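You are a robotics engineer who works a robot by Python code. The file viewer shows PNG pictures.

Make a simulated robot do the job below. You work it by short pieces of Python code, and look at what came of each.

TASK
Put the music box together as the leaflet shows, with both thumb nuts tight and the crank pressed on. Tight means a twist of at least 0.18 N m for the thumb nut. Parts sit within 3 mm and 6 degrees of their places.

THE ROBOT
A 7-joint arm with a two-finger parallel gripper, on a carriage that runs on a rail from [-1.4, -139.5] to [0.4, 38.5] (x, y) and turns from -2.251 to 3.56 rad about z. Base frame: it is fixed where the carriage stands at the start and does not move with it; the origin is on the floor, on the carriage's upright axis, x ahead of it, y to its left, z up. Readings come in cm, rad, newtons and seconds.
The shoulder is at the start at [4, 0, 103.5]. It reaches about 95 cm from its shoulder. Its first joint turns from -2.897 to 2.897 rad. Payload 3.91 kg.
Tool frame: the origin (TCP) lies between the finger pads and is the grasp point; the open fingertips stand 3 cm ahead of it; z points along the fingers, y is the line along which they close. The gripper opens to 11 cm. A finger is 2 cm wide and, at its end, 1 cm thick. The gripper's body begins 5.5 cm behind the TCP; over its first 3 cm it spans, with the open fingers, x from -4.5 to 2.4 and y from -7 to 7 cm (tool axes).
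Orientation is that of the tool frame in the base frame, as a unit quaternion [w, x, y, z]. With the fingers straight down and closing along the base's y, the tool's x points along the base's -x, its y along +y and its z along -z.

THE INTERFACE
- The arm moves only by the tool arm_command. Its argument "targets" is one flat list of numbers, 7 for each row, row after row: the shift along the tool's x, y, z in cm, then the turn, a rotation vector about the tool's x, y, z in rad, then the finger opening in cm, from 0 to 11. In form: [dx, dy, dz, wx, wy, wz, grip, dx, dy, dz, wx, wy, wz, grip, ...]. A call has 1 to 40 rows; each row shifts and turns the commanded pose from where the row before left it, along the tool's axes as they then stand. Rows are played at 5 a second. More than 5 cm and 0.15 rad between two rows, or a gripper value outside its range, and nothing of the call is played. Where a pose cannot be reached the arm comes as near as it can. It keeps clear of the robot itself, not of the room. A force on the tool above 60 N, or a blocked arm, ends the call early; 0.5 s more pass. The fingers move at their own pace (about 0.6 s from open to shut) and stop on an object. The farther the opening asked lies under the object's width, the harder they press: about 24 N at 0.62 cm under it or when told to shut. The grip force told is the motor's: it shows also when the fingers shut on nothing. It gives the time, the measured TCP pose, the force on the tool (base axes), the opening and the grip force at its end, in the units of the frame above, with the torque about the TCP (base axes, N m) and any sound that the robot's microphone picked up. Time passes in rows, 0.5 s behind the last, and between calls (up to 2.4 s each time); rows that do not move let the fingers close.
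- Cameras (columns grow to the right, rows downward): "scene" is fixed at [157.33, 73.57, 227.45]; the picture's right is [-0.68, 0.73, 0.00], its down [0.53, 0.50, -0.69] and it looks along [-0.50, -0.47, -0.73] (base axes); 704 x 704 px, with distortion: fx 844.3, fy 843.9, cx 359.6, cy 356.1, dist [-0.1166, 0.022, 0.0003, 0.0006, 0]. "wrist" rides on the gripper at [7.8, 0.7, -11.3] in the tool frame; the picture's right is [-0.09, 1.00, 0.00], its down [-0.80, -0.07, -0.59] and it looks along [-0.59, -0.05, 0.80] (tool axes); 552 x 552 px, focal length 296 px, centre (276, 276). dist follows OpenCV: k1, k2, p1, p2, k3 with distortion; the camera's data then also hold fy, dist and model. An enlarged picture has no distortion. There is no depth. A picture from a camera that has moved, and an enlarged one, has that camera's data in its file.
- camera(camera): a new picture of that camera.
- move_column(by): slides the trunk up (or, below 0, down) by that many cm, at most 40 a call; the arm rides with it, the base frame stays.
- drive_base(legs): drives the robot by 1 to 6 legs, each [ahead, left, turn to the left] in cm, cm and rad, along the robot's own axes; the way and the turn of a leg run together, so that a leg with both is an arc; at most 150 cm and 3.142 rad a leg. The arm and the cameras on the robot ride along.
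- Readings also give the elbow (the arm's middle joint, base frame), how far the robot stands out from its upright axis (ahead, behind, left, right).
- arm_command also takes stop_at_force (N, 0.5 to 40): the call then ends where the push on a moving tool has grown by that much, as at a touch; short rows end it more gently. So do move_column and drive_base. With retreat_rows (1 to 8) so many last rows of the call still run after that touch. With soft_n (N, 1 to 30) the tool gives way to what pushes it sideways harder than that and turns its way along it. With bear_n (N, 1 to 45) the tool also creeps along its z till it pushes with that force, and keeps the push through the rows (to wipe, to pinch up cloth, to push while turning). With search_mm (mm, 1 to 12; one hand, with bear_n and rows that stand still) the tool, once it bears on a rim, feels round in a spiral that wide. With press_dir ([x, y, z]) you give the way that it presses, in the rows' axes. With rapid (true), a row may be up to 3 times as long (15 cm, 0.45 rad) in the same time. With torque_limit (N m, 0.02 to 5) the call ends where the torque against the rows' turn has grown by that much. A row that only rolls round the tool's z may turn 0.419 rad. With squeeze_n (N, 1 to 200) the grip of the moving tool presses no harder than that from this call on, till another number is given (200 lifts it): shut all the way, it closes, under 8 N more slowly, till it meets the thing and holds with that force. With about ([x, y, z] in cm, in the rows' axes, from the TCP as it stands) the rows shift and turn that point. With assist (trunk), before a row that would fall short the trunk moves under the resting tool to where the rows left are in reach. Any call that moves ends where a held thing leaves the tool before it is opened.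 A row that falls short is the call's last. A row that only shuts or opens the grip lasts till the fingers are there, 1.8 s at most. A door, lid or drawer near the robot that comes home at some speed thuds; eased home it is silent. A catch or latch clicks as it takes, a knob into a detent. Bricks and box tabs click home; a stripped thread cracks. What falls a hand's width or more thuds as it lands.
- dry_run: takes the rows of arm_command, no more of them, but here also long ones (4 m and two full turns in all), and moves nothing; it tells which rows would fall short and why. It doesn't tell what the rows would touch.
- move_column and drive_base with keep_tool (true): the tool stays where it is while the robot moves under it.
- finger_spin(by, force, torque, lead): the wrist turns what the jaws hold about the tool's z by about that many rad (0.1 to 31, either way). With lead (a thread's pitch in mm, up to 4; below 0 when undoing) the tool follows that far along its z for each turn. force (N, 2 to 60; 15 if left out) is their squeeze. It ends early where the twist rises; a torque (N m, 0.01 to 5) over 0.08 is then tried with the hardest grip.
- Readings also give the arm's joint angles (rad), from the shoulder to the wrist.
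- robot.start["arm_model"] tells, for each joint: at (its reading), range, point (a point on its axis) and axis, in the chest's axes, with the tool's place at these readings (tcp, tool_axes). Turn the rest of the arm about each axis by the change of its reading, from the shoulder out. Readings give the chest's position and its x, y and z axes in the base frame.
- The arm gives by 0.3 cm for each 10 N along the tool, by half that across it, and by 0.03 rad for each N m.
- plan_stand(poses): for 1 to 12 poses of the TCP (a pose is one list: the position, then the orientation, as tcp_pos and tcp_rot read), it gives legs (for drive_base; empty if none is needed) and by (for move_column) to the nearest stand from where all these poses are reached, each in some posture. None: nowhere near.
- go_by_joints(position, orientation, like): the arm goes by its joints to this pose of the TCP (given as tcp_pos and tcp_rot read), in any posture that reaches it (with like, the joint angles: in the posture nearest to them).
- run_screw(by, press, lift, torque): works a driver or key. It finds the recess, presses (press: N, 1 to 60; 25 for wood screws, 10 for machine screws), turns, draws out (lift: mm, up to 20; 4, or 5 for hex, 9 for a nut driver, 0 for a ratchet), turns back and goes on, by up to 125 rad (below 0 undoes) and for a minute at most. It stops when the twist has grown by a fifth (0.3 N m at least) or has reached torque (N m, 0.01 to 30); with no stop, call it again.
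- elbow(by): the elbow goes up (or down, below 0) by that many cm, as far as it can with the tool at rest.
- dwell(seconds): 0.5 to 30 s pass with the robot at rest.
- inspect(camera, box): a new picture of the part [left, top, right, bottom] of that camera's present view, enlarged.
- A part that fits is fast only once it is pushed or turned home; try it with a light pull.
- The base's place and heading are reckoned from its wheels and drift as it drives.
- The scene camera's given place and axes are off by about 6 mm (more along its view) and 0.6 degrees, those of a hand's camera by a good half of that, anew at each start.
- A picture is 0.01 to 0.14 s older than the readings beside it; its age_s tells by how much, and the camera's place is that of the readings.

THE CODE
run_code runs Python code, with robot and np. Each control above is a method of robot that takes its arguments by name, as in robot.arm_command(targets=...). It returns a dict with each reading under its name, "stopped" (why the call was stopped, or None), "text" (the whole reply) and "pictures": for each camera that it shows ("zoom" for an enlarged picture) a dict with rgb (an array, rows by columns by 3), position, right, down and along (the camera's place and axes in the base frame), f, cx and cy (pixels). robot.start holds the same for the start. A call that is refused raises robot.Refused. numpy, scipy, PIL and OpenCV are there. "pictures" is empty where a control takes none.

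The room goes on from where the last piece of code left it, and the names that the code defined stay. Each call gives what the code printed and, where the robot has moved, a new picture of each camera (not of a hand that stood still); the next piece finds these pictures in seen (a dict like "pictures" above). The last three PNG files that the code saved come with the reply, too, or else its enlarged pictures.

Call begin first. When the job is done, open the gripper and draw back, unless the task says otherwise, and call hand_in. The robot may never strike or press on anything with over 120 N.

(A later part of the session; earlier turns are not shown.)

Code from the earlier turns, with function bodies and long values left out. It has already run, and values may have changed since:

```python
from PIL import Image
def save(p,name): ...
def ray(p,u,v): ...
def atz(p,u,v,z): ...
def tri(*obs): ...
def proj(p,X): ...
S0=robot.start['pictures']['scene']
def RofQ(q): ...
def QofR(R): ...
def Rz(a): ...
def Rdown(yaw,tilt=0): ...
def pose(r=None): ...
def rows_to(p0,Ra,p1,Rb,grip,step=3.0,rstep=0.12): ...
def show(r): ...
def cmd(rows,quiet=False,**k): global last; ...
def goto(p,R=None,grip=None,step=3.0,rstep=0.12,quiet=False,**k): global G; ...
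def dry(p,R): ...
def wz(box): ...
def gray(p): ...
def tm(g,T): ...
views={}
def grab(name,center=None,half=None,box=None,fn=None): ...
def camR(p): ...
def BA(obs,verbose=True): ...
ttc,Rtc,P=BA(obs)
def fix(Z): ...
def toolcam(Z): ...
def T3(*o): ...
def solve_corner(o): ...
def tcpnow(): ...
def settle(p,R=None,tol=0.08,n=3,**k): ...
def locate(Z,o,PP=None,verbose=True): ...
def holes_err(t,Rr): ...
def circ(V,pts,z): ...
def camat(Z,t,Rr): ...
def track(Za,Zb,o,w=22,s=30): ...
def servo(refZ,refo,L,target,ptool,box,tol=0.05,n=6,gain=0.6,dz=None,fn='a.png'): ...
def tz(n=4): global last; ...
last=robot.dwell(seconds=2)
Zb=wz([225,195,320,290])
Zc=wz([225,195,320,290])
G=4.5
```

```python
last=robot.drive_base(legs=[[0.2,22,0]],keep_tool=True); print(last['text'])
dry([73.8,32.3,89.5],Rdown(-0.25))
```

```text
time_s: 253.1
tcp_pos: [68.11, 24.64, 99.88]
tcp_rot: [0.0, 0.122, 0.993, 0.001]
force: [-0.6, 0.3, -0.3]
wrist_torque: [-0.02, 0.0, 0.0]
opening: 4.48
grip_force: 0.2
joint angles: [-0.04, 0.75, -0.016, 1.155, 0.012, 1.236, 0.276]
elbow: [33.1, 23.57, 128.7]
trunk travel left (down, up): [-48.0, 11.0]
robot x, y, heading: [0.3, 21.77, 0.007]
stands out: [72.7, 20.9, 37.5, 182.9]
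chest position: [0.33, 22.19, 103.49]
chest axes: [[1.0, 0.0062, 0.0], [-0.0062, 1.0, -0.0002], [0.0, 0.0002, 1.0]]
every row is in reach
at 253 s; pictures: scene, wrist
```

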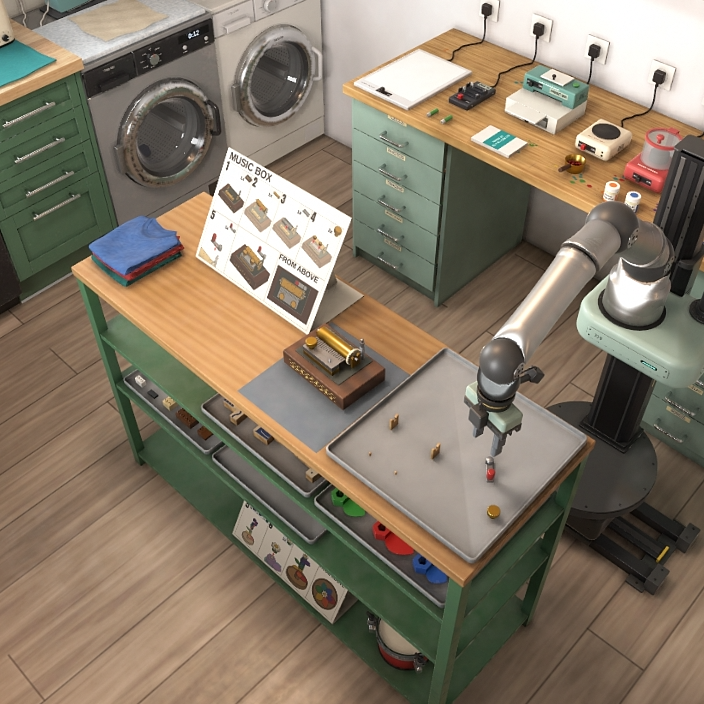

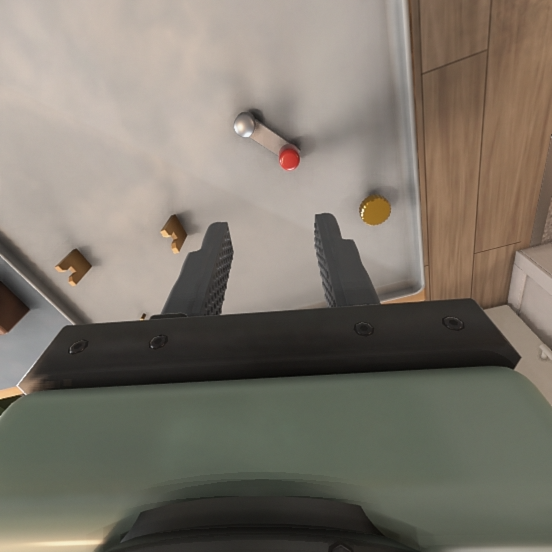

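```python
G=4
goto([73.3,31.5,96.5],Rdown(-np.pi/2),step=2)
goto([73.57,32.1,91.7],Rdown(-np.pi/2),step=1.5)
Z=grab('n2B',box=[210,170,330,290],fn='a.png')
```

```text
t 255.9 p [73.27 31.49 96.43] yaw -1.5708 z [-0.006  0.    -1.   ] F [0.6, -0.2, 0.1] T [0.02, -0.01, -0.02] open 3.93 gf 0.2 stop None
t 257.1 p [73.7  32.12 91.8 ] yaw -1.5736 z [ 0.006 -0.003 -1.   ] F [0.1, -0.7, -0.1] T [-0.03, 0.02, 0.01] open 3.93 gf 0.0 stop None
at 257 s; pictures: scene, wrist, a.png
```

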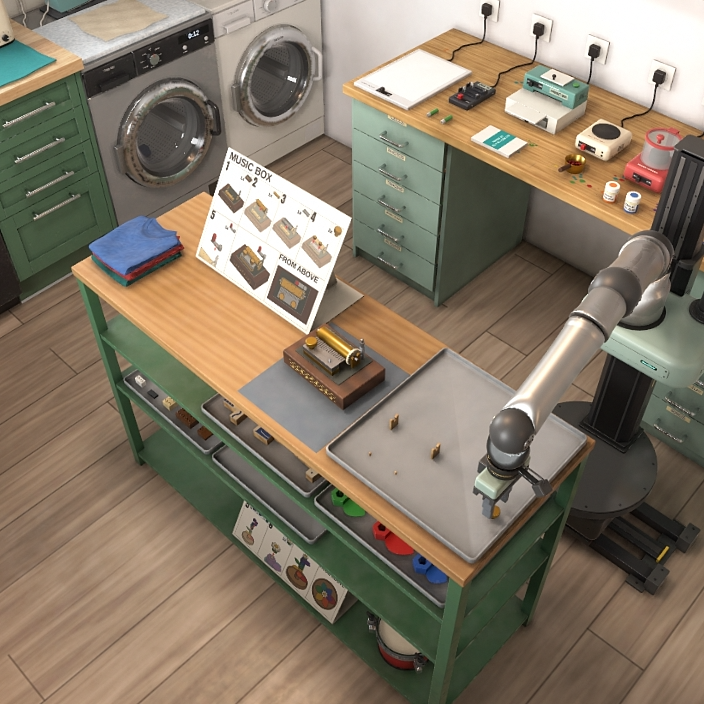

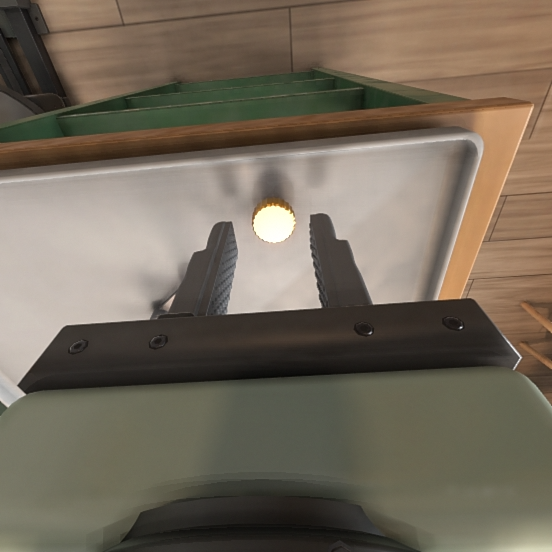

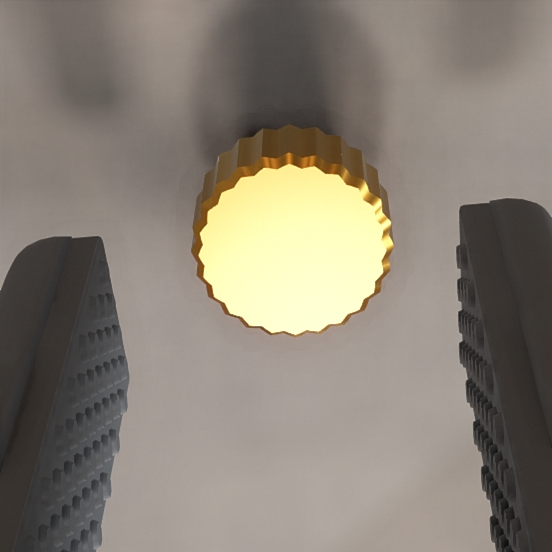

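```python
Vt=toolcam(views['n2B']); t=fix(views['n2B'])['tcpf']; print(t)
pts=[(197,256),(387,243),(285,164),(297,333)]
for z in (4.1,4.2,4.3): print(z,circ(Vt,pts,z))
c,_=circ(Vt,pts,t[2]-87.48)
d=np.array([c[0]-0.03,c[1],t[2]-89.6])
cmd([list(d/4)+[0,0,0,G]]*4,stop_at_force=4); print(tcpnow())
Z=grab('n2C',box=[210,180,330,300],fn='a.png')
```

```text
[73.721 32.108 91.803]
4.1 (array([0.169, 0.062]), np.float64(1.1638951856315534))
4.2 (array([0.12 , 0.057]), np.float64(1.171505659025215))
4.3 (array([0.07 , 0.051]), np.float64(1.1791161324188775))
t 258.3 p [73.82 32.19 89.6 ] yaw -1.5736 z [ 0.006 -0.003 -1.   ] F [0.4, 0.5, 0.0] T [-0.01, -0.01, -0.02] open 3.93 gf 0.1 stop None
[73.751 32.128 89.638]
at 258 s; pictures: scene, wrist, a.png
```

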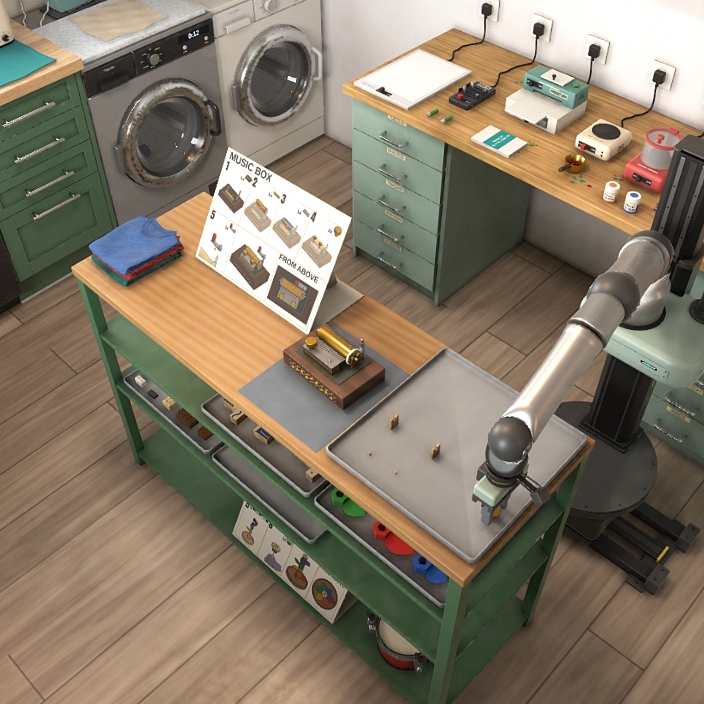

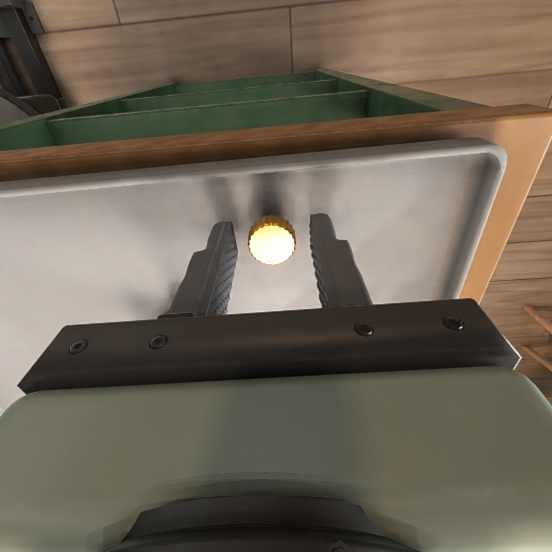

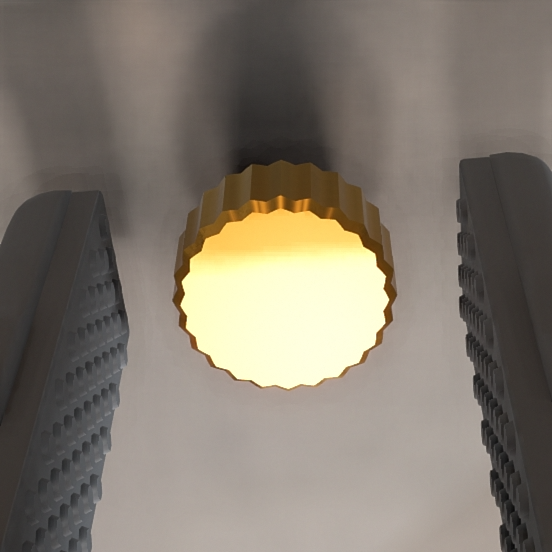

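```python
Vt=toolcam(views['n2C'])
print(circ(Vt,[(180,302),(389,289),(281,208),(291,388)],2.15))
G=0
cmd([[0,0,0,0,0,0,0]]*3,squeeze_n=15); pg=tcpnow(); print(pg)
cmd([[0,0,-0.5,0,0,0,0]]*4+[[0,0,-2,0,0,0,0]]*5)
Z=grab('n2F',box=[210,180,330,300],fn='a.png')
goto([66,22,102],Rdown(-np.pi/4),step=2)
last=robot.drive_base(legs=[[-0.2,-30,0]]); print(last['text'])
```

```text
(array([-0.052, -0.024]), np.float64(1.1787886208662441))
t 259.7 p [73.82 32.19 89.62] yaw -1.5736 z [ 0.006 -0.003 -1.   ] F [0.2, 0.8, 0.3] T [-0.05, 0.01, -0.01] open 2.37 gf 13.2 stop None
[73.746 32.128 89.658]
t 262.0 p [ 73.68  32.04 101.55] yaw -1.5736 z [ 0.006 -0.003 -1.   ] F [-0.2, -0.2, -0.4] T [-0.01, -0.02, 0.0] open 2.37 gf 13.3 stop None
t 263.7 p [ 65.79  22.12 102.17] yaw -0.7796 z [ 0.  0. -1.] F [-0.1, -0.2, -0.9] T [0.02, 0.02, 0.03] open 2.37 gf 13.4 stop None
time_s: 266.0
tcp_pos: [65.58, -7.99, 102.17]
tcp_rot: [0.0, 0.381, 0.925, 0.001]
force: [0.1, -0.4, 0.2]
wrist_torque: [0.0, -0.01, 0.01]
opening: 2.37
grip_force: 13.3
joint angles: [-0.073, 0.668, -0.138, 1.244, 0.093, 1.234, 0.723]
elbow: [30.35, -6.07, 130.78]
trunk travel left (down, up): [-48.0, 11.0]
robot x, y, heading: [-0.17, -7.62, 0.006]
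stands out: [71.3, 20.9, 67.5, 152.8]
chest position: [0.02, -7.86, 103.46]
chest axes: [[1.0, 0.0062, -0.0001], [-0.0062, 1.0, 0.0], [0.0001, 0.0, 1.0]]
at 266 s; pictures: scene, wrist, a.png
```

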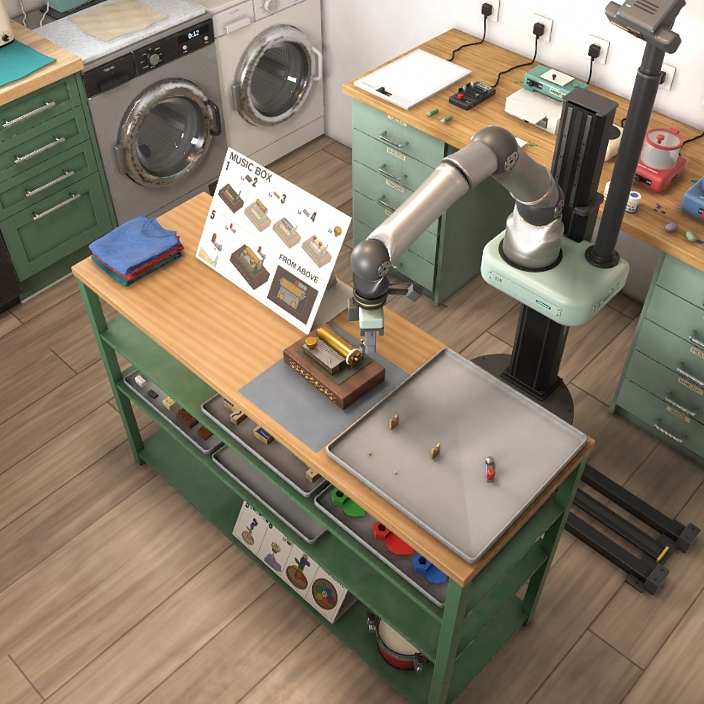

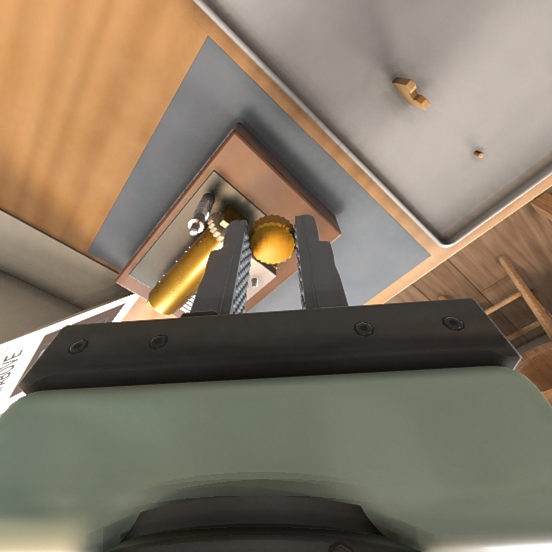

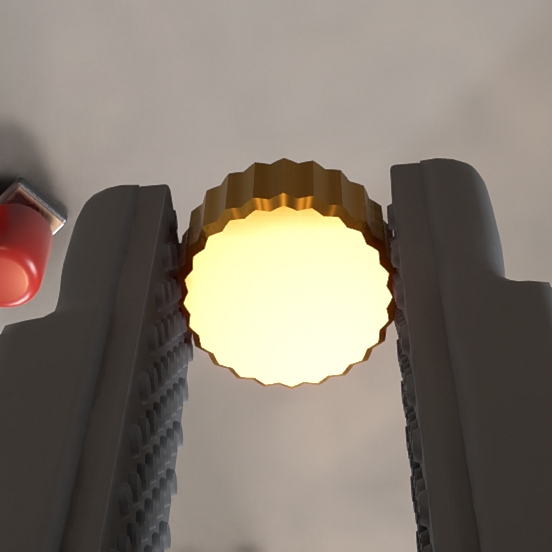

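```python
Vt=toolcam(views['n2F'])
cn,rr=circ(Vt,[(183,300),(392,287),(284,206),(294,386)],2.15); print(cn,rr)
nb=np.array([cn[0],cn[1],4.3])
goto([69.8,-14,102],Rdown(np.pi/4),step=2)
goto([69.8,-15.67,100],Rdown(np.pi/2),step=1)
Z=grab('n2G',box=[180,60,400,280],fn='a.png')
```

```text
[-0.029  0.012] 1.1769898783634436
t 269.3 p [ 69.77 -14.07 101.97] yaw 0.7814 z [-0.004  0.    -1.   ] F [0.5, -0.5, -0.6] T [-0.04, 0.01, 0.02] open 2.37 gf 13.5 stop None
t 271.6 p [ 69.85 -15.44 100.26] yaw 1.5708 z [ 0.007 -0.001 -1.   ] F [0.5, -0.1, -1.4] T [-0.01, -0.01, -0.03] open 2.37 gf 13.3 stop None
at 272 s; pictures: scene, wrist, a.png
```

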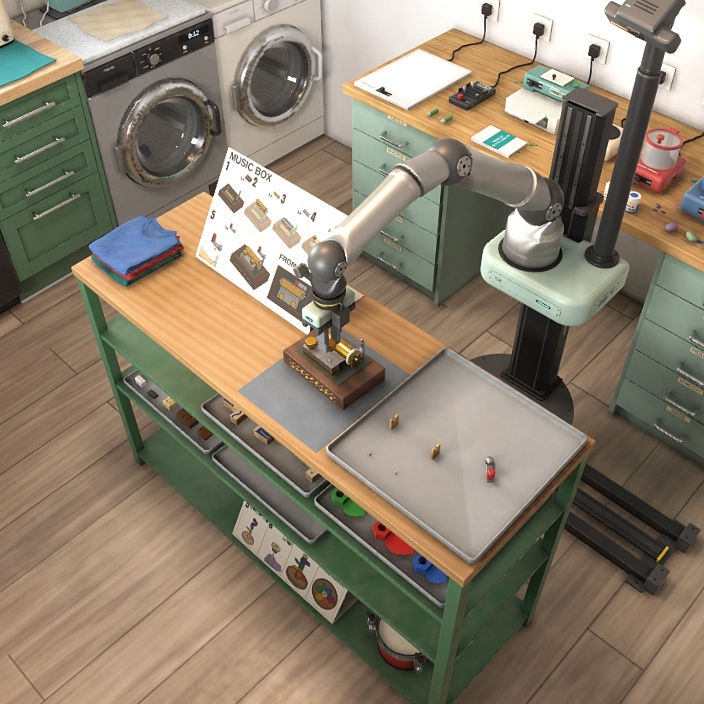

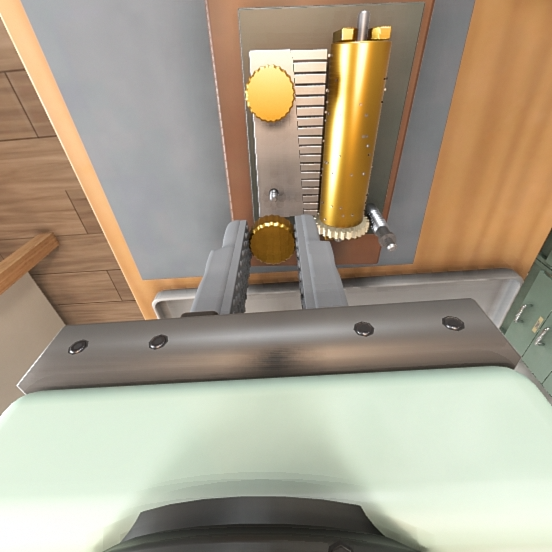

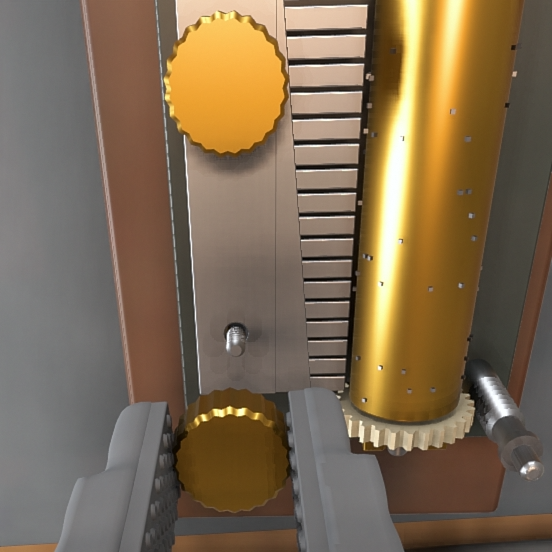

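```python
Z=views['n2G']; V=fix(Z); t=V['tcpf']; Rr=Z['R']; print(t)
c1,r1=circ(V,[(170,88),(285,84),(224,17),(229,151)],93.7); print(c1,r1)
s=atz(V,236,348,92.68); w=atz(V,532,472,95.15); print(s,w,s-P['sR'],w-P['w'],c1-P['sL'][:2],np.linalg.norm(c1-s[:2]))
print('hole',atz(V,235,333,91.56))
L2=dict(s=s,w=w,n=np.r_[c1,93.7])
e=s-(t+Rr@nb); print(e); e[2]+=0.4
cmd([list(Rr.T@e/6)+[0,0,0,0]]*6,stop_at_force=3)
Z=grab('n2H',box=[190,50,450,310],fn='a.png')
```

```text
[ 69.864 -15.44  100.24 ]
[ 69.44  -21.734] 1.1730989584376939
[ 69.828 -15.79   92.68 ] [ 62.53  -12.867  95.15 ] [ 0.024 -0.117  0.   ] [0.031 0.042 0.02 ] [-0.022 -0.077] 5.956255413362512
hole [ 69.872 -15.78   91.56 ]
[-0.054 -0.372 -3.26 ]
t 273.3 p [ 69.74 -15.93  97.23] yaw 1.5708 z [ 0.007 -0.001 -1.   ] F [0.8, -0.1, 0.8] T [0.05, -0.01, -0.01] open 2.37 gf 13.2 stop None
at 273 s; pictures: scene, wrist, a.png
```

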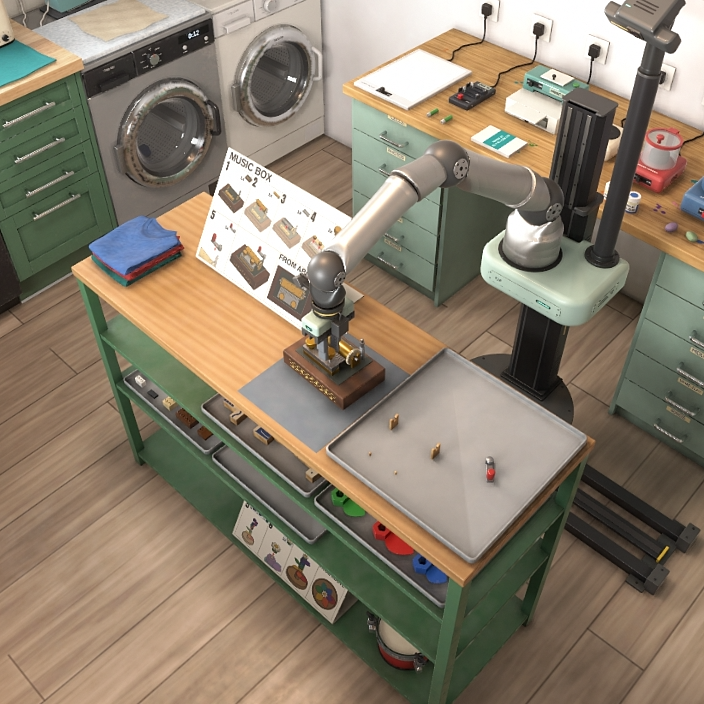

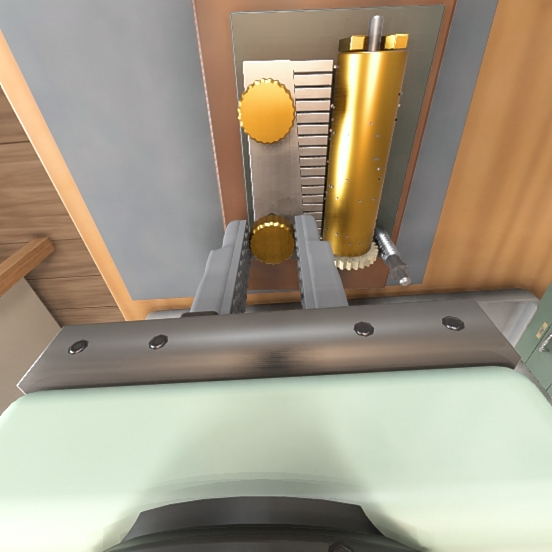

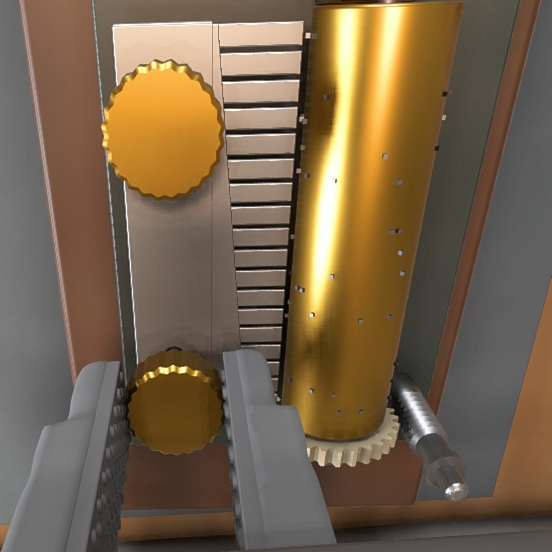

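```python
def oncyl(V,u,v,rad=1.62):
    o,d=ray(V,u,v); a=np.array([64.53,-23.69,91.75]); ax=np.array([0.716,11.257,0]); ax/=np.linalg.norm(ax)
    M=np.eye(3)-np.outer(ax,ax); oo=M@(o-a); dd=M@d
    A,B,C=dd@dd,2*oo@dd,oo@oo-rad**2
    return o+d*(-B-np.sqrt(B*B-4*A*C))/(2*A)
V=fix(views['n2G'])
pa=[(454,111),(468,139),(402,139),(401,241),(430,288),(460,285)];pb=[(385,156),(399,182),(334,181),(332,276),(360,320),(392,315)]
oH={'w':(457,492)}
for i,(a,b) in enumerate(zip(pa,pb)): L2['p%d'%i]=oncyl(V,*a); oH['p%d'%i]=b
VH=fix(views['n2H']); c,r=circ(VH,[(106,135),(220,129),(160,66),(166,195)],93.7); print(c,r); oH['n']=tuple(proj(VH,np.r_[c,93.7]))
t2,R2=locate(views['n2H'],oH,L2); print(L2['s']-(t2+R2@nb))
```

```text
[ 69.49  -21.819] 1.1774345341367547
tcp [ 69.748 -15.883  97.265] vs [ 69.769 -15.955  97.2  ] drot [ 0.    -0.     0.003] res [ 0.2  0.1  0.9 -0.8  0.1 -0.5  0.3 -0.1  0.5  0.1  0.2 -0.2 -3.1  1.5  0.6  0.1]
[ 0.062  0.07  -0.285]
at 273 s; pictures: none, as the robot has not moved
```

```python
oH2={k:v for k,v in oH.items() if k not in('p5','n')}
L2['nl']=atz(camat(views['n2H'],t2,R2),160,66,93.7); oH2['nl']=(160,66)
L2['c1']=atz(camat(views['n2H'],t2,R2),112,25,91.56); oH2['c1']=(112,25)
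e=servo(views['n2H'],oH2,L2,L2['s'],nb,[190,50,450,310],dz=0.25,tol=0.045)
if np.linalg.norm(e[:2])<0.06:
    cmd([[0,0,0.1,0,0,0,0]]*13,stop_at_force=3); print(tcpnow())
    e=servo(views['n2H'],oH2,L2,L2['s'],nb,[190,50,450,310],n=0)
save(robot.inspect(camera='scene',box=[300,325,350,375])['pictures']['zoom'],'b.png')
```

```text
8 err [ 0.071  0.071 -0.293]
8 err [-0.01   0.006 -0.293]
t 276.2 p [ 69.87 -15.9   96.5 ] yaw 1.5736 z [ 0.004 -0.001 -1.   ] F [-0.3, 0.2, -0.4] T [0.02, 0.0, 0.05] open 2.37 gf 13.7 stop stopped in row 10: the force on the tool changed by as much as was asked; the commanded pose now lies on the row's line, as far along as the tool got
[ 69.777 -15.864  96.454]
8 err [-0.002 -0.002  0.518]
at 276 s; pictures: scene, wrist, a.png, b.png
```

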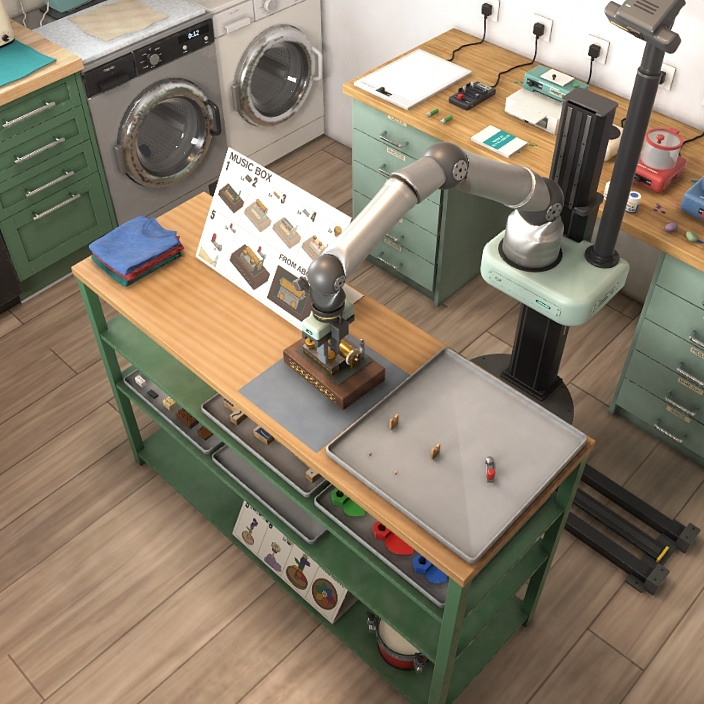

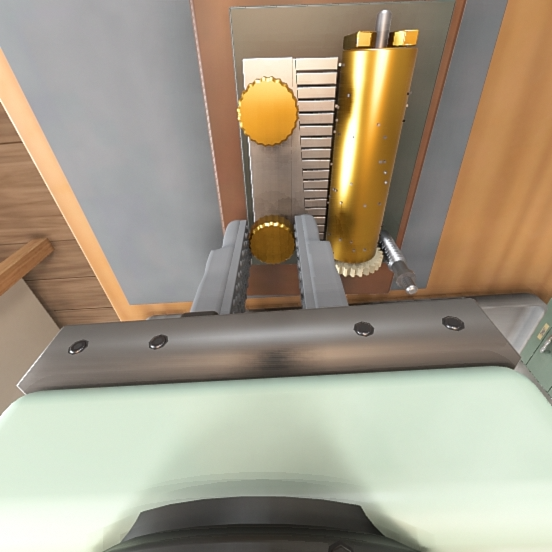

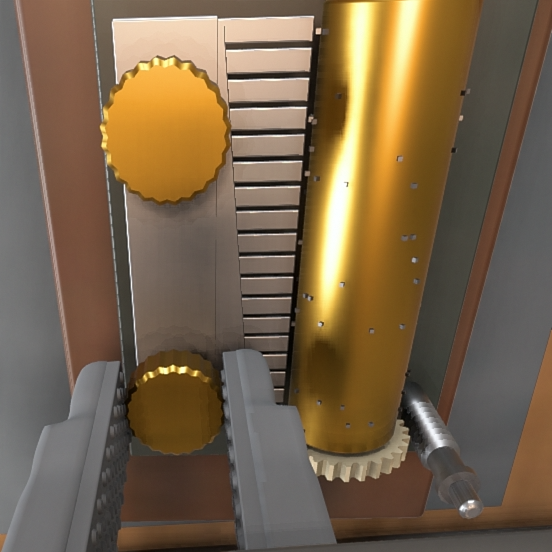

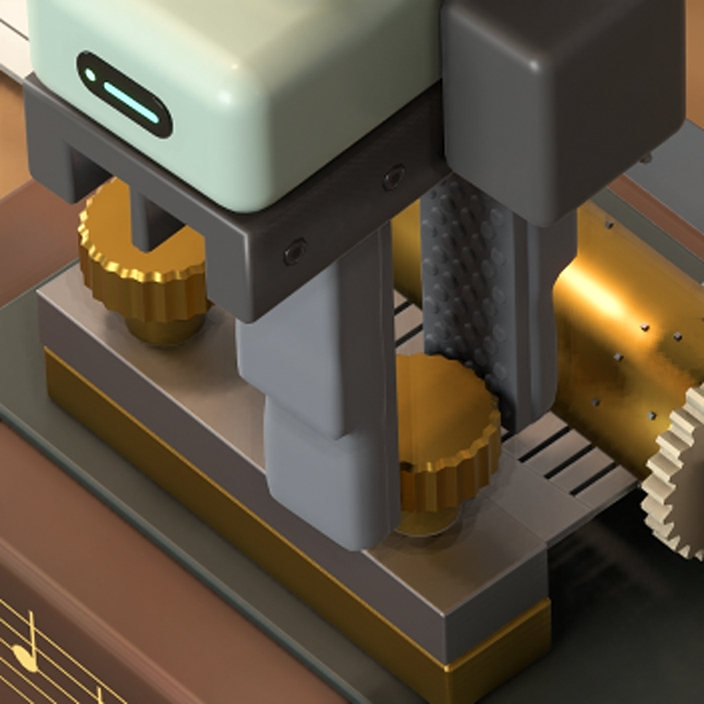

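```python
cmd([[0,0,0,0,0,0,0]]*3,bear_n=3); print(tcpnow())
for i in range(3):
    cmd([[0,0,0,0,0,0.26,0]]*6,bear_n=3,torque_limit=0.12); print(tcpnow())
    if last['stopped']: break
a=robot.inspect(camera='scene',box=[300,325,350,375])['pictures']['zoom']; save(a,'a.png')
if not last['stopped']:
    last=robot.finger_spin(by=28,force=12,torque=0.08,lead=0.8); print(last['text'])
save(robot.inspect(camera='scene',box=[300,325,350,375])['pictures']['zoom'],'b.png')
Z=grab('n2J',box=[210,180,330,300],fn='c.png')
```

```text
t 277.0 p [ 69.87 -15.89  96.5 ] yaw 1.5722 z [ 0.006  0.    -1.   ] F [-2.0, -1.0, 5.1] T [-0.02, 0.06, 0.02] open 2.37 gf 13.5 stop None
[ 69.795 -15.847  96.465]
t 278.8 p [ 69.75 -15.73  96.33] yaw 0.0140 z [ 0.004  0.002 -1.   ] F [-5.7, 0.1, 1.8] T [-0.04, 0.08, 0.06] open 2.37 gf 13.3 stop None
[ 69.724 -15.667  96.378]
t 280.5 p [ 69.99 -15.6   96.33] yaw -1.5482 z [ 0.004  0.001 -1.   ] F [0.5, 1.7, 2.4] T [0.09, 0.05, -0.01] open 2.36 gf 13.3 stop None
[ 69.899 -15.546  96.356]
t 282.5 p [ 69.89 -15.72  96.2 ] yaw -3.1116 z [ 0.006  0.002 -1.   ] F [2.1, 2.8, 2.0] T [0.04, 0.01, -0.01] open 2.36 gf 12.9 stop None
[ 69.837 -15.743  96.335]
time_s: 346.9
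tcp_pos: [69.84, -15.78, 96.1]
tcp_rot: [0.0, 1.0, 0.009, 0.002]
force: [0.3, -0.4, -0.3]
mean force: [-0.02, 0.01, -0.03]
wrist_torque: [0.03, 0.02, -0.02]
opening: 3.8
grip_force: 0.0
joint angles: [-0.161, 0.927, -0.593, 1.063, 0.485, 1.276, 2.756]
elbow: [35.96, -4.69, 123.74]
trunk travel left (down, up): [-48.0, 11.0]
robot x, y, heading: [-0.07, -7.69, 0.008]
stands out: [80.2, 20.9, 67.6, 152.8]
chest position: [-0.02, -7.92, 103.33]
chest axes: [[1.0, 0.0062, 0.0], [-0.0062, 1.0, 0.0], [0.0, 0.0, 1.0]]
fingers rolled: 18.85
strokes: 7
at 347 s; pictures: scene, wrist, a.png, b.png, c.png
```

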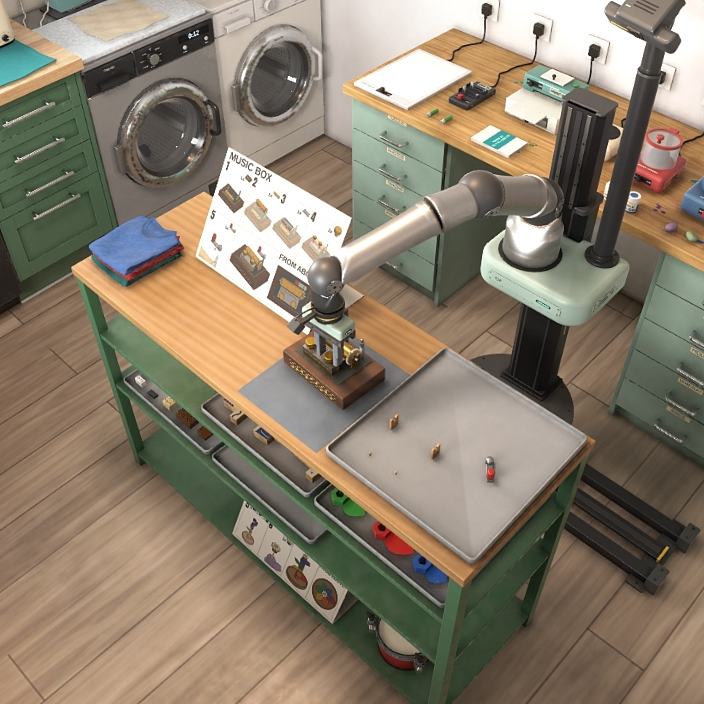

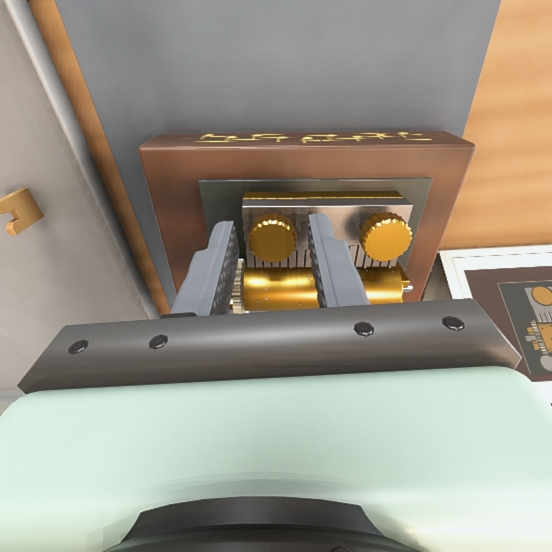

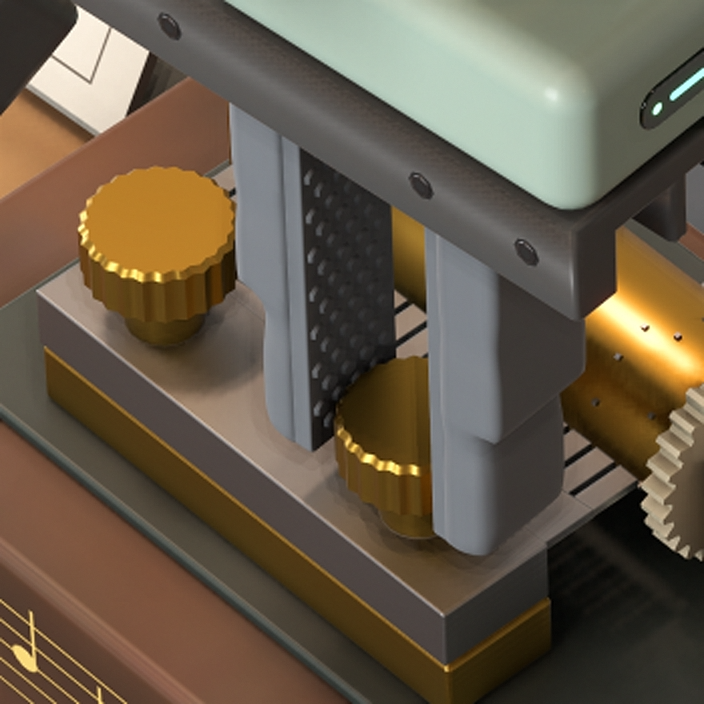

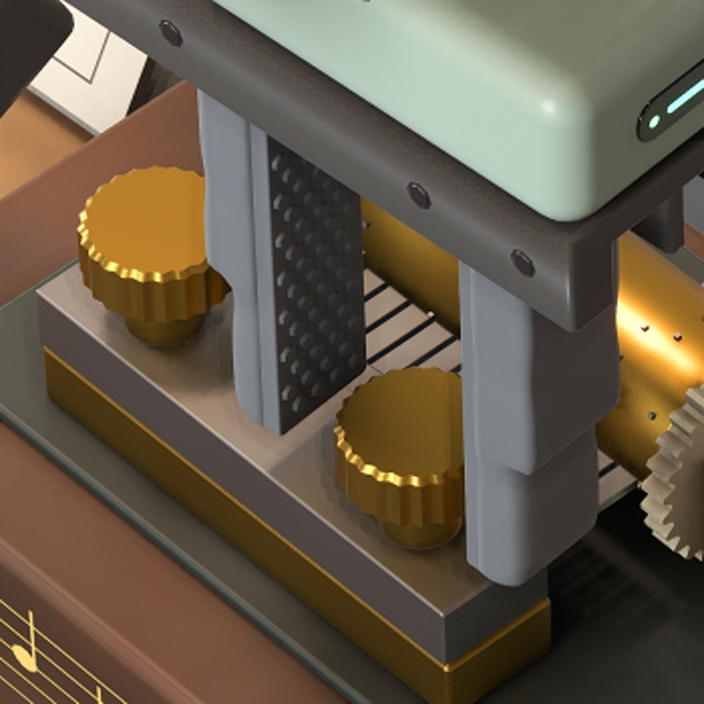

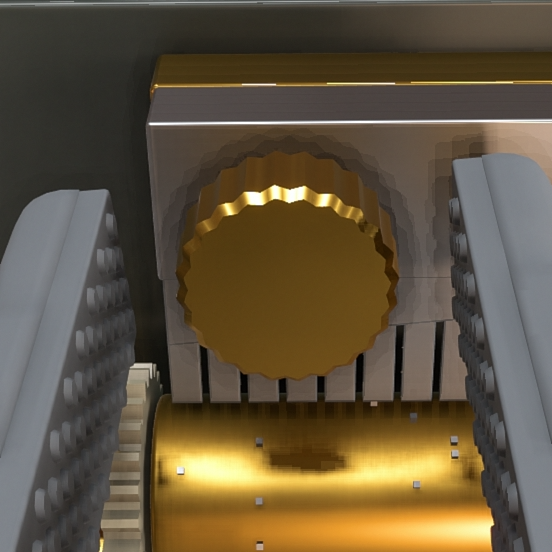

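```python
last=robot.finger_spin(by=18,force=12,torque=0.08,lead=0.8); print(last['text'])
save(robot.inspect(camera='scene',box=[300,325,350,375])['pictures']['zoom'],'b.png')
Z=grab('n2J',box=[210,180,330,300],fn='c.png')
```

```text
time_s: 367.4
tcp_pos: [69.81, -15.78, 96.13]
tcp_rot: [0.003, 0.438, 0.899, -0.002]
force: [0.1, 0.0, 0.7]
mean force: [0.18, -0.16, -0.12]
wrist_torque: [-0.02, 0.01, -0.02]
opening: 3.8
grip_force: 0.1
joint angles: [0.045, 0.862, -0.155, 1.066, 0.12, 1.218, 0.723]
elbow: [35.26, -9.76, 125.37]
trunk travel left (down, up): [-48.0, 11.0]
robot x, y, heading: [-0.07, -7.69, 0.008]
stands out: [75.7, 20.9, 67.6, 152.8]
chest position: [-0.02, -7.92, 103.33]
chest axes: [[1.0, 0.0062, 0.0], [-0.0062, 1.0, 0.0], [0.0, 0.0, 1.0]]
fingers rolled: 1.501
strokes: 3
stopped: the twist at the wrist rose to the torque asked for
at 367 s; pictures: scene, wrist, b.png, c.png
```

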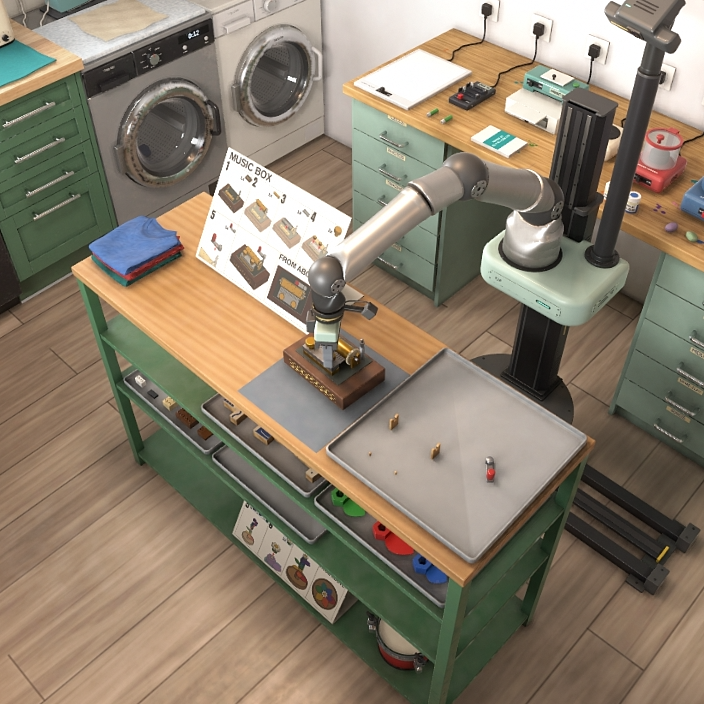

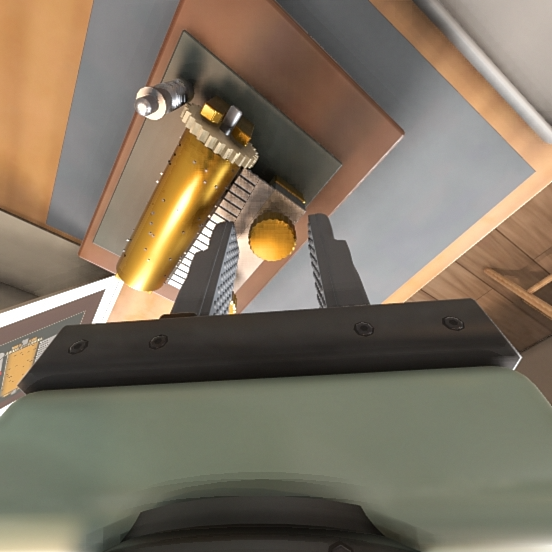

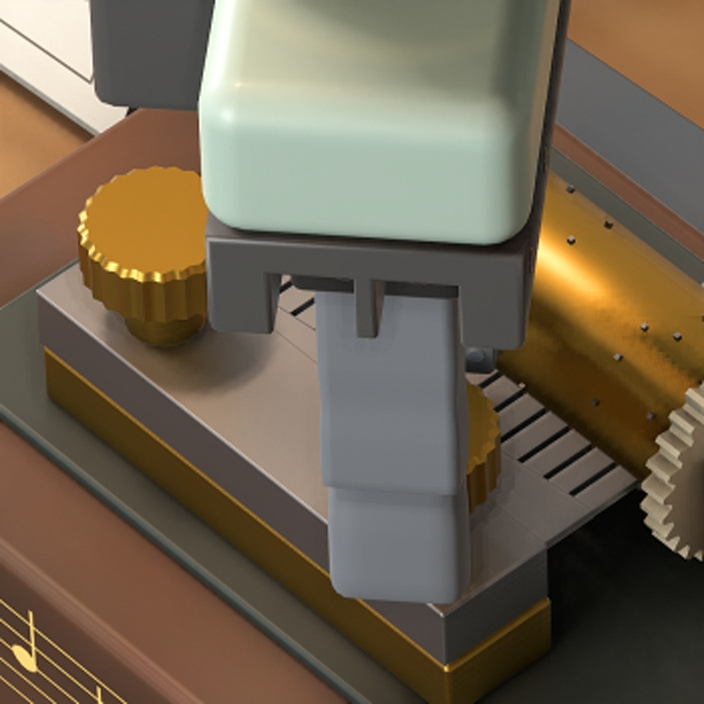

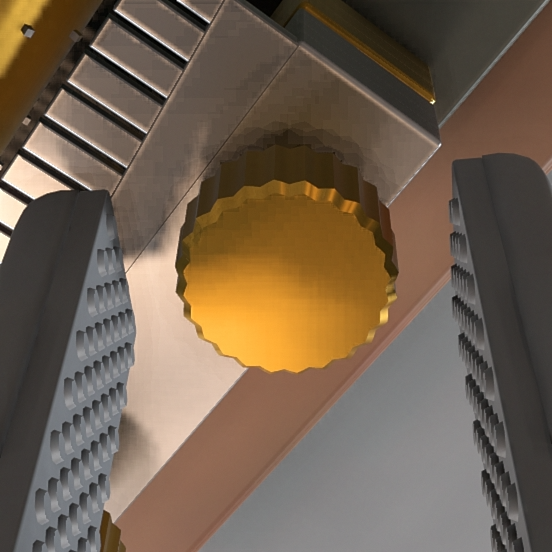

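```python
cmd([[0.02,0,0.12,0,0,0,3.8]],quiet=True)
G=0
cmd([[0,0,0,0,0,0,0]]*3,squeeze_n=200)
Za=wz([225,195,320,290]); tot=0
for i,n in enumerate([12,10,8,5,5,4,4]):
    cmd([[0,0,0,0,0,0.04,0]]*n,torque_limit=0.25); tot+=0.04*n; print(tot,[l for l in last['text'].split('\n') if 'sound' in l or 'heard' in l or 'allow' in l])
    if last['stopped'] or last['wrist_torque'][2]>=0.255: break
Zb=wz([225,195,320,290])
Image.fromarray(np.hstack([Za['rgb'],Zb['rgb']])).save('a.png')
save(robot.inspect(camera='scene',box=[300,325,350,375])['pictures']['zoom'],'b.png')
```

```text
t 368.9 p [ 69.9  -15.71  96.03] yaw -0.9049 z [ 0.003 -0.004 -1.   ] F [-0.3, 0.3, 0.0] T [-0.01, 0.0, 0.01] open 2.38 gf 23.7 stop None
t 372.4 p [ 69.9  -15.72  96.03] yaw -1.3795 z [ 0.001 -0.006 -1.   ] F [0.1, 0.6, 0.3] T [-0.01, -0.01, 0.12] open 2.38 gf 23.9 stop None
0.48 ["joints allow a turn about the tool's z of: [2.094, -4.538]"]
t 374.6 p [ 69.9  -15.72  96.03] yaw -1.7806 z [-0.002 -0.004 -1.   ] F [-2.5, 1.2, 0.2] T [-0.06, -0.03, 0.16] open 2.38 gf 24.3 stop None
0.88 ["joints allow a turn about the tool's z of: [1.745, -5.061]"]
t 376.4 p [ 69.89 -15.72  96.03] yaw -2.1016 z [ 0.002 -0.003 -1.   ] F [-1.1, -0.8, -0.7] T [-0.03, 0.11, 0.19] open 2.38 gf 24.3 stop None
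1.2 ["joints allow a turn about the tool's z of: [1.396, -5.411]"]
t 377.8 p [ 69.89 -15.72  96.03] yaw -2.3011 z [-0.    -0.004 -1.   ] F [2.3, -0.9, 0.0] T [0.0, 0.05, 0.23] open 2.38 gf 24.3 stop None
1.4 ["joints allow a turn about the tool's z of: [1.222, -5.585]"]
t 379.2 p [ 69.89 -15.71  96.03] yaw -2.5006 z [-0.001 -0.004 -1.   ] F [-0.3, -1.0, 0.3] T [-0.03, 0.03, 0.23] open 2.38 gf 24.1 stop None
1.5999999999999999 ["joints allow a turn about the tool's z of: [0.873, -5.76]"]
t 380.2 p [ 69.91 -15.71  96.03] yaw -2.6570 z [-0.005 -0.003 -1.   ] F [-4.1, 1.0, 0.5] T [-0.04, 0.06, 0.24] open 2.38 gf 23.9 stop None
1.7599999999999998 ["joints allow a turn about the tool's z of: [0.873, -5.934]"]
t 381.2 p [ 69.88 -15.71  96.03] yaw -2.8143 z [ 0.005 -0.003 -1.   ] F [0.0, -0.9, -2.6] T [0.08, 0.05, 0.22] open 2.39 gf 24.3 stop None
1.9199999999999997 ["joints allow a turn about the tool's z of: [0.698, -6.109]"]
at 381 s; pictures: scene, wrist, a.png, b.png
```

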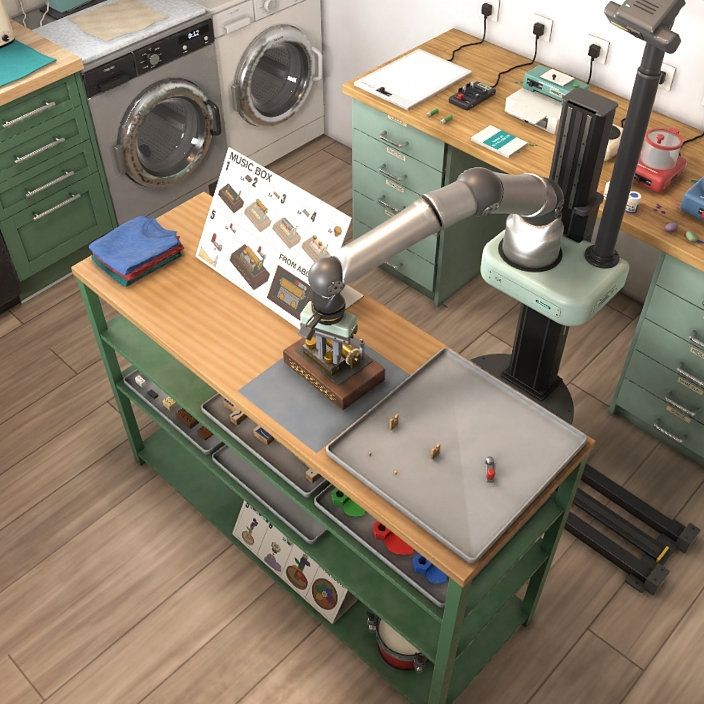

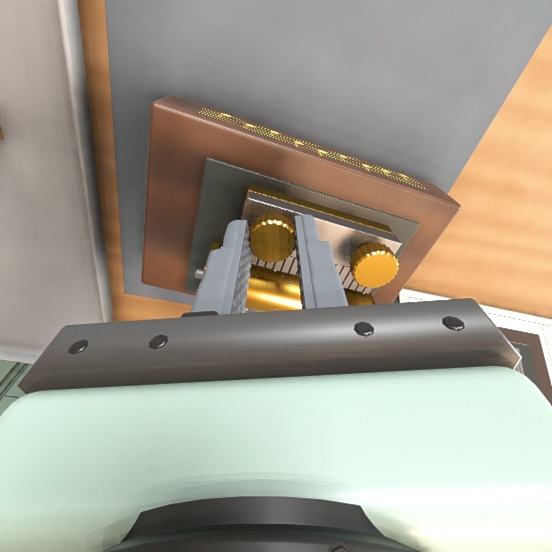

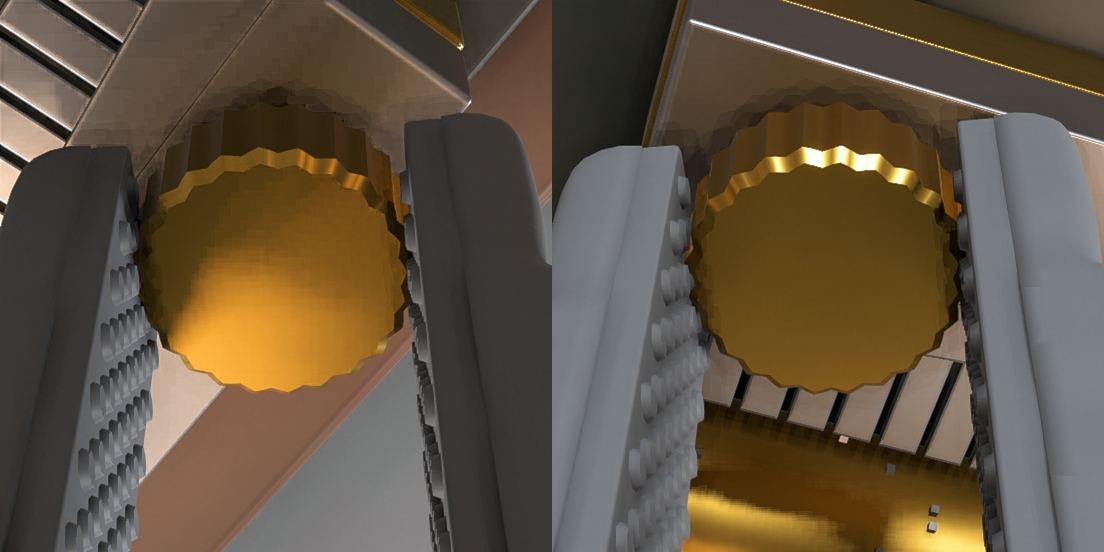

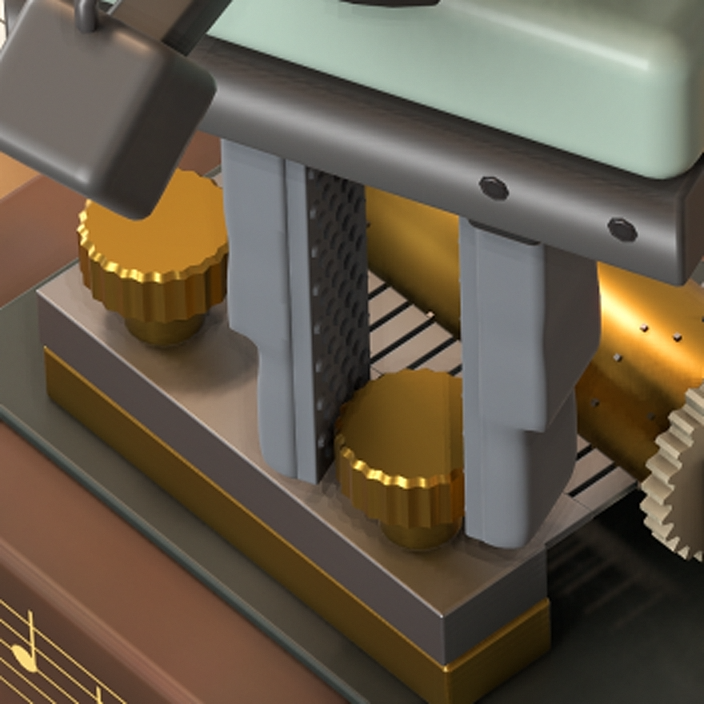

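```python
print(last.keys())
cmd([[0,0,0,0,0,0.04,0]]*3,torque_limit=0.25); print(last.keys())
Zc=wz([225,195,320,290])
Image.fromarray(np.hstack([Zb['rgb'],Zc['rgb']])).save('a.png')
G=3.8
cmd([[0,0,0,0,0,0,G]]*2)
cmd([[0,0,-1,0,0,0,G]]*3+[[0,0,-2,0,0,0,G]]*2,stop_at_force=6)
save(robot.inspect(camera='scene',box=[290,310,380,400])['pictures']['zoom'],'b.png')
```

```text
dict_keys(['stopped', 'text', 'time_s', 'tcp_pos', 'tcp_rot', 'force', 'wrist_torque', 'opening', 'grip_force', 'joint angles', 'elbow', "joints allow a turn about the tool's z of", 'trunk travel left (down, up)', 'robot x, y, heading', 'stands out', 'chest position', 'chest axes', 'pictures'])
t 382.0 p [ 69.89 -15.7   96.03] yaw -2.9353 z [ 0.003 -0.006 -1.   ] F [-0.3, 0.2, -2.9] T [-0.03, 0.03, 0.28] open 2.39 gf 23.5 stop None
dict_keys(['stopped', 'text', 'time_s', 'tcp_pos', 'tcp_rot', 'force', 'wrist_torque', 'opening', 'grip_force', 'joint angles', 'elbow', "joints allow a turn about the tool's z of", 'trunk travel left (down, up)', 'robot x, y, heading', 'stands out', 'chest position', 'chest axes', 'pictures'])
t 382.8 p [ 69.85 -15.65  96.07] yaw -2.9472 z [ 0.003 -0.006 -1.   ] F [0.6, 0.7, 0.7] T [-0.01, 0.0, 0.01] open 3.79 gf 0.1 stop None
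t 386.0 p [ 69.79 -15.65 103.25] yaw -2.9472 z [ 0.003 -0.006 -1.   ] F [-0.4, -0.2, 0.4] T [0.03, -0.02, 0.02] open 3.79 gf 0.0 stop None
at 386 s; pictures: scene, wrist, a.png, b.png
```

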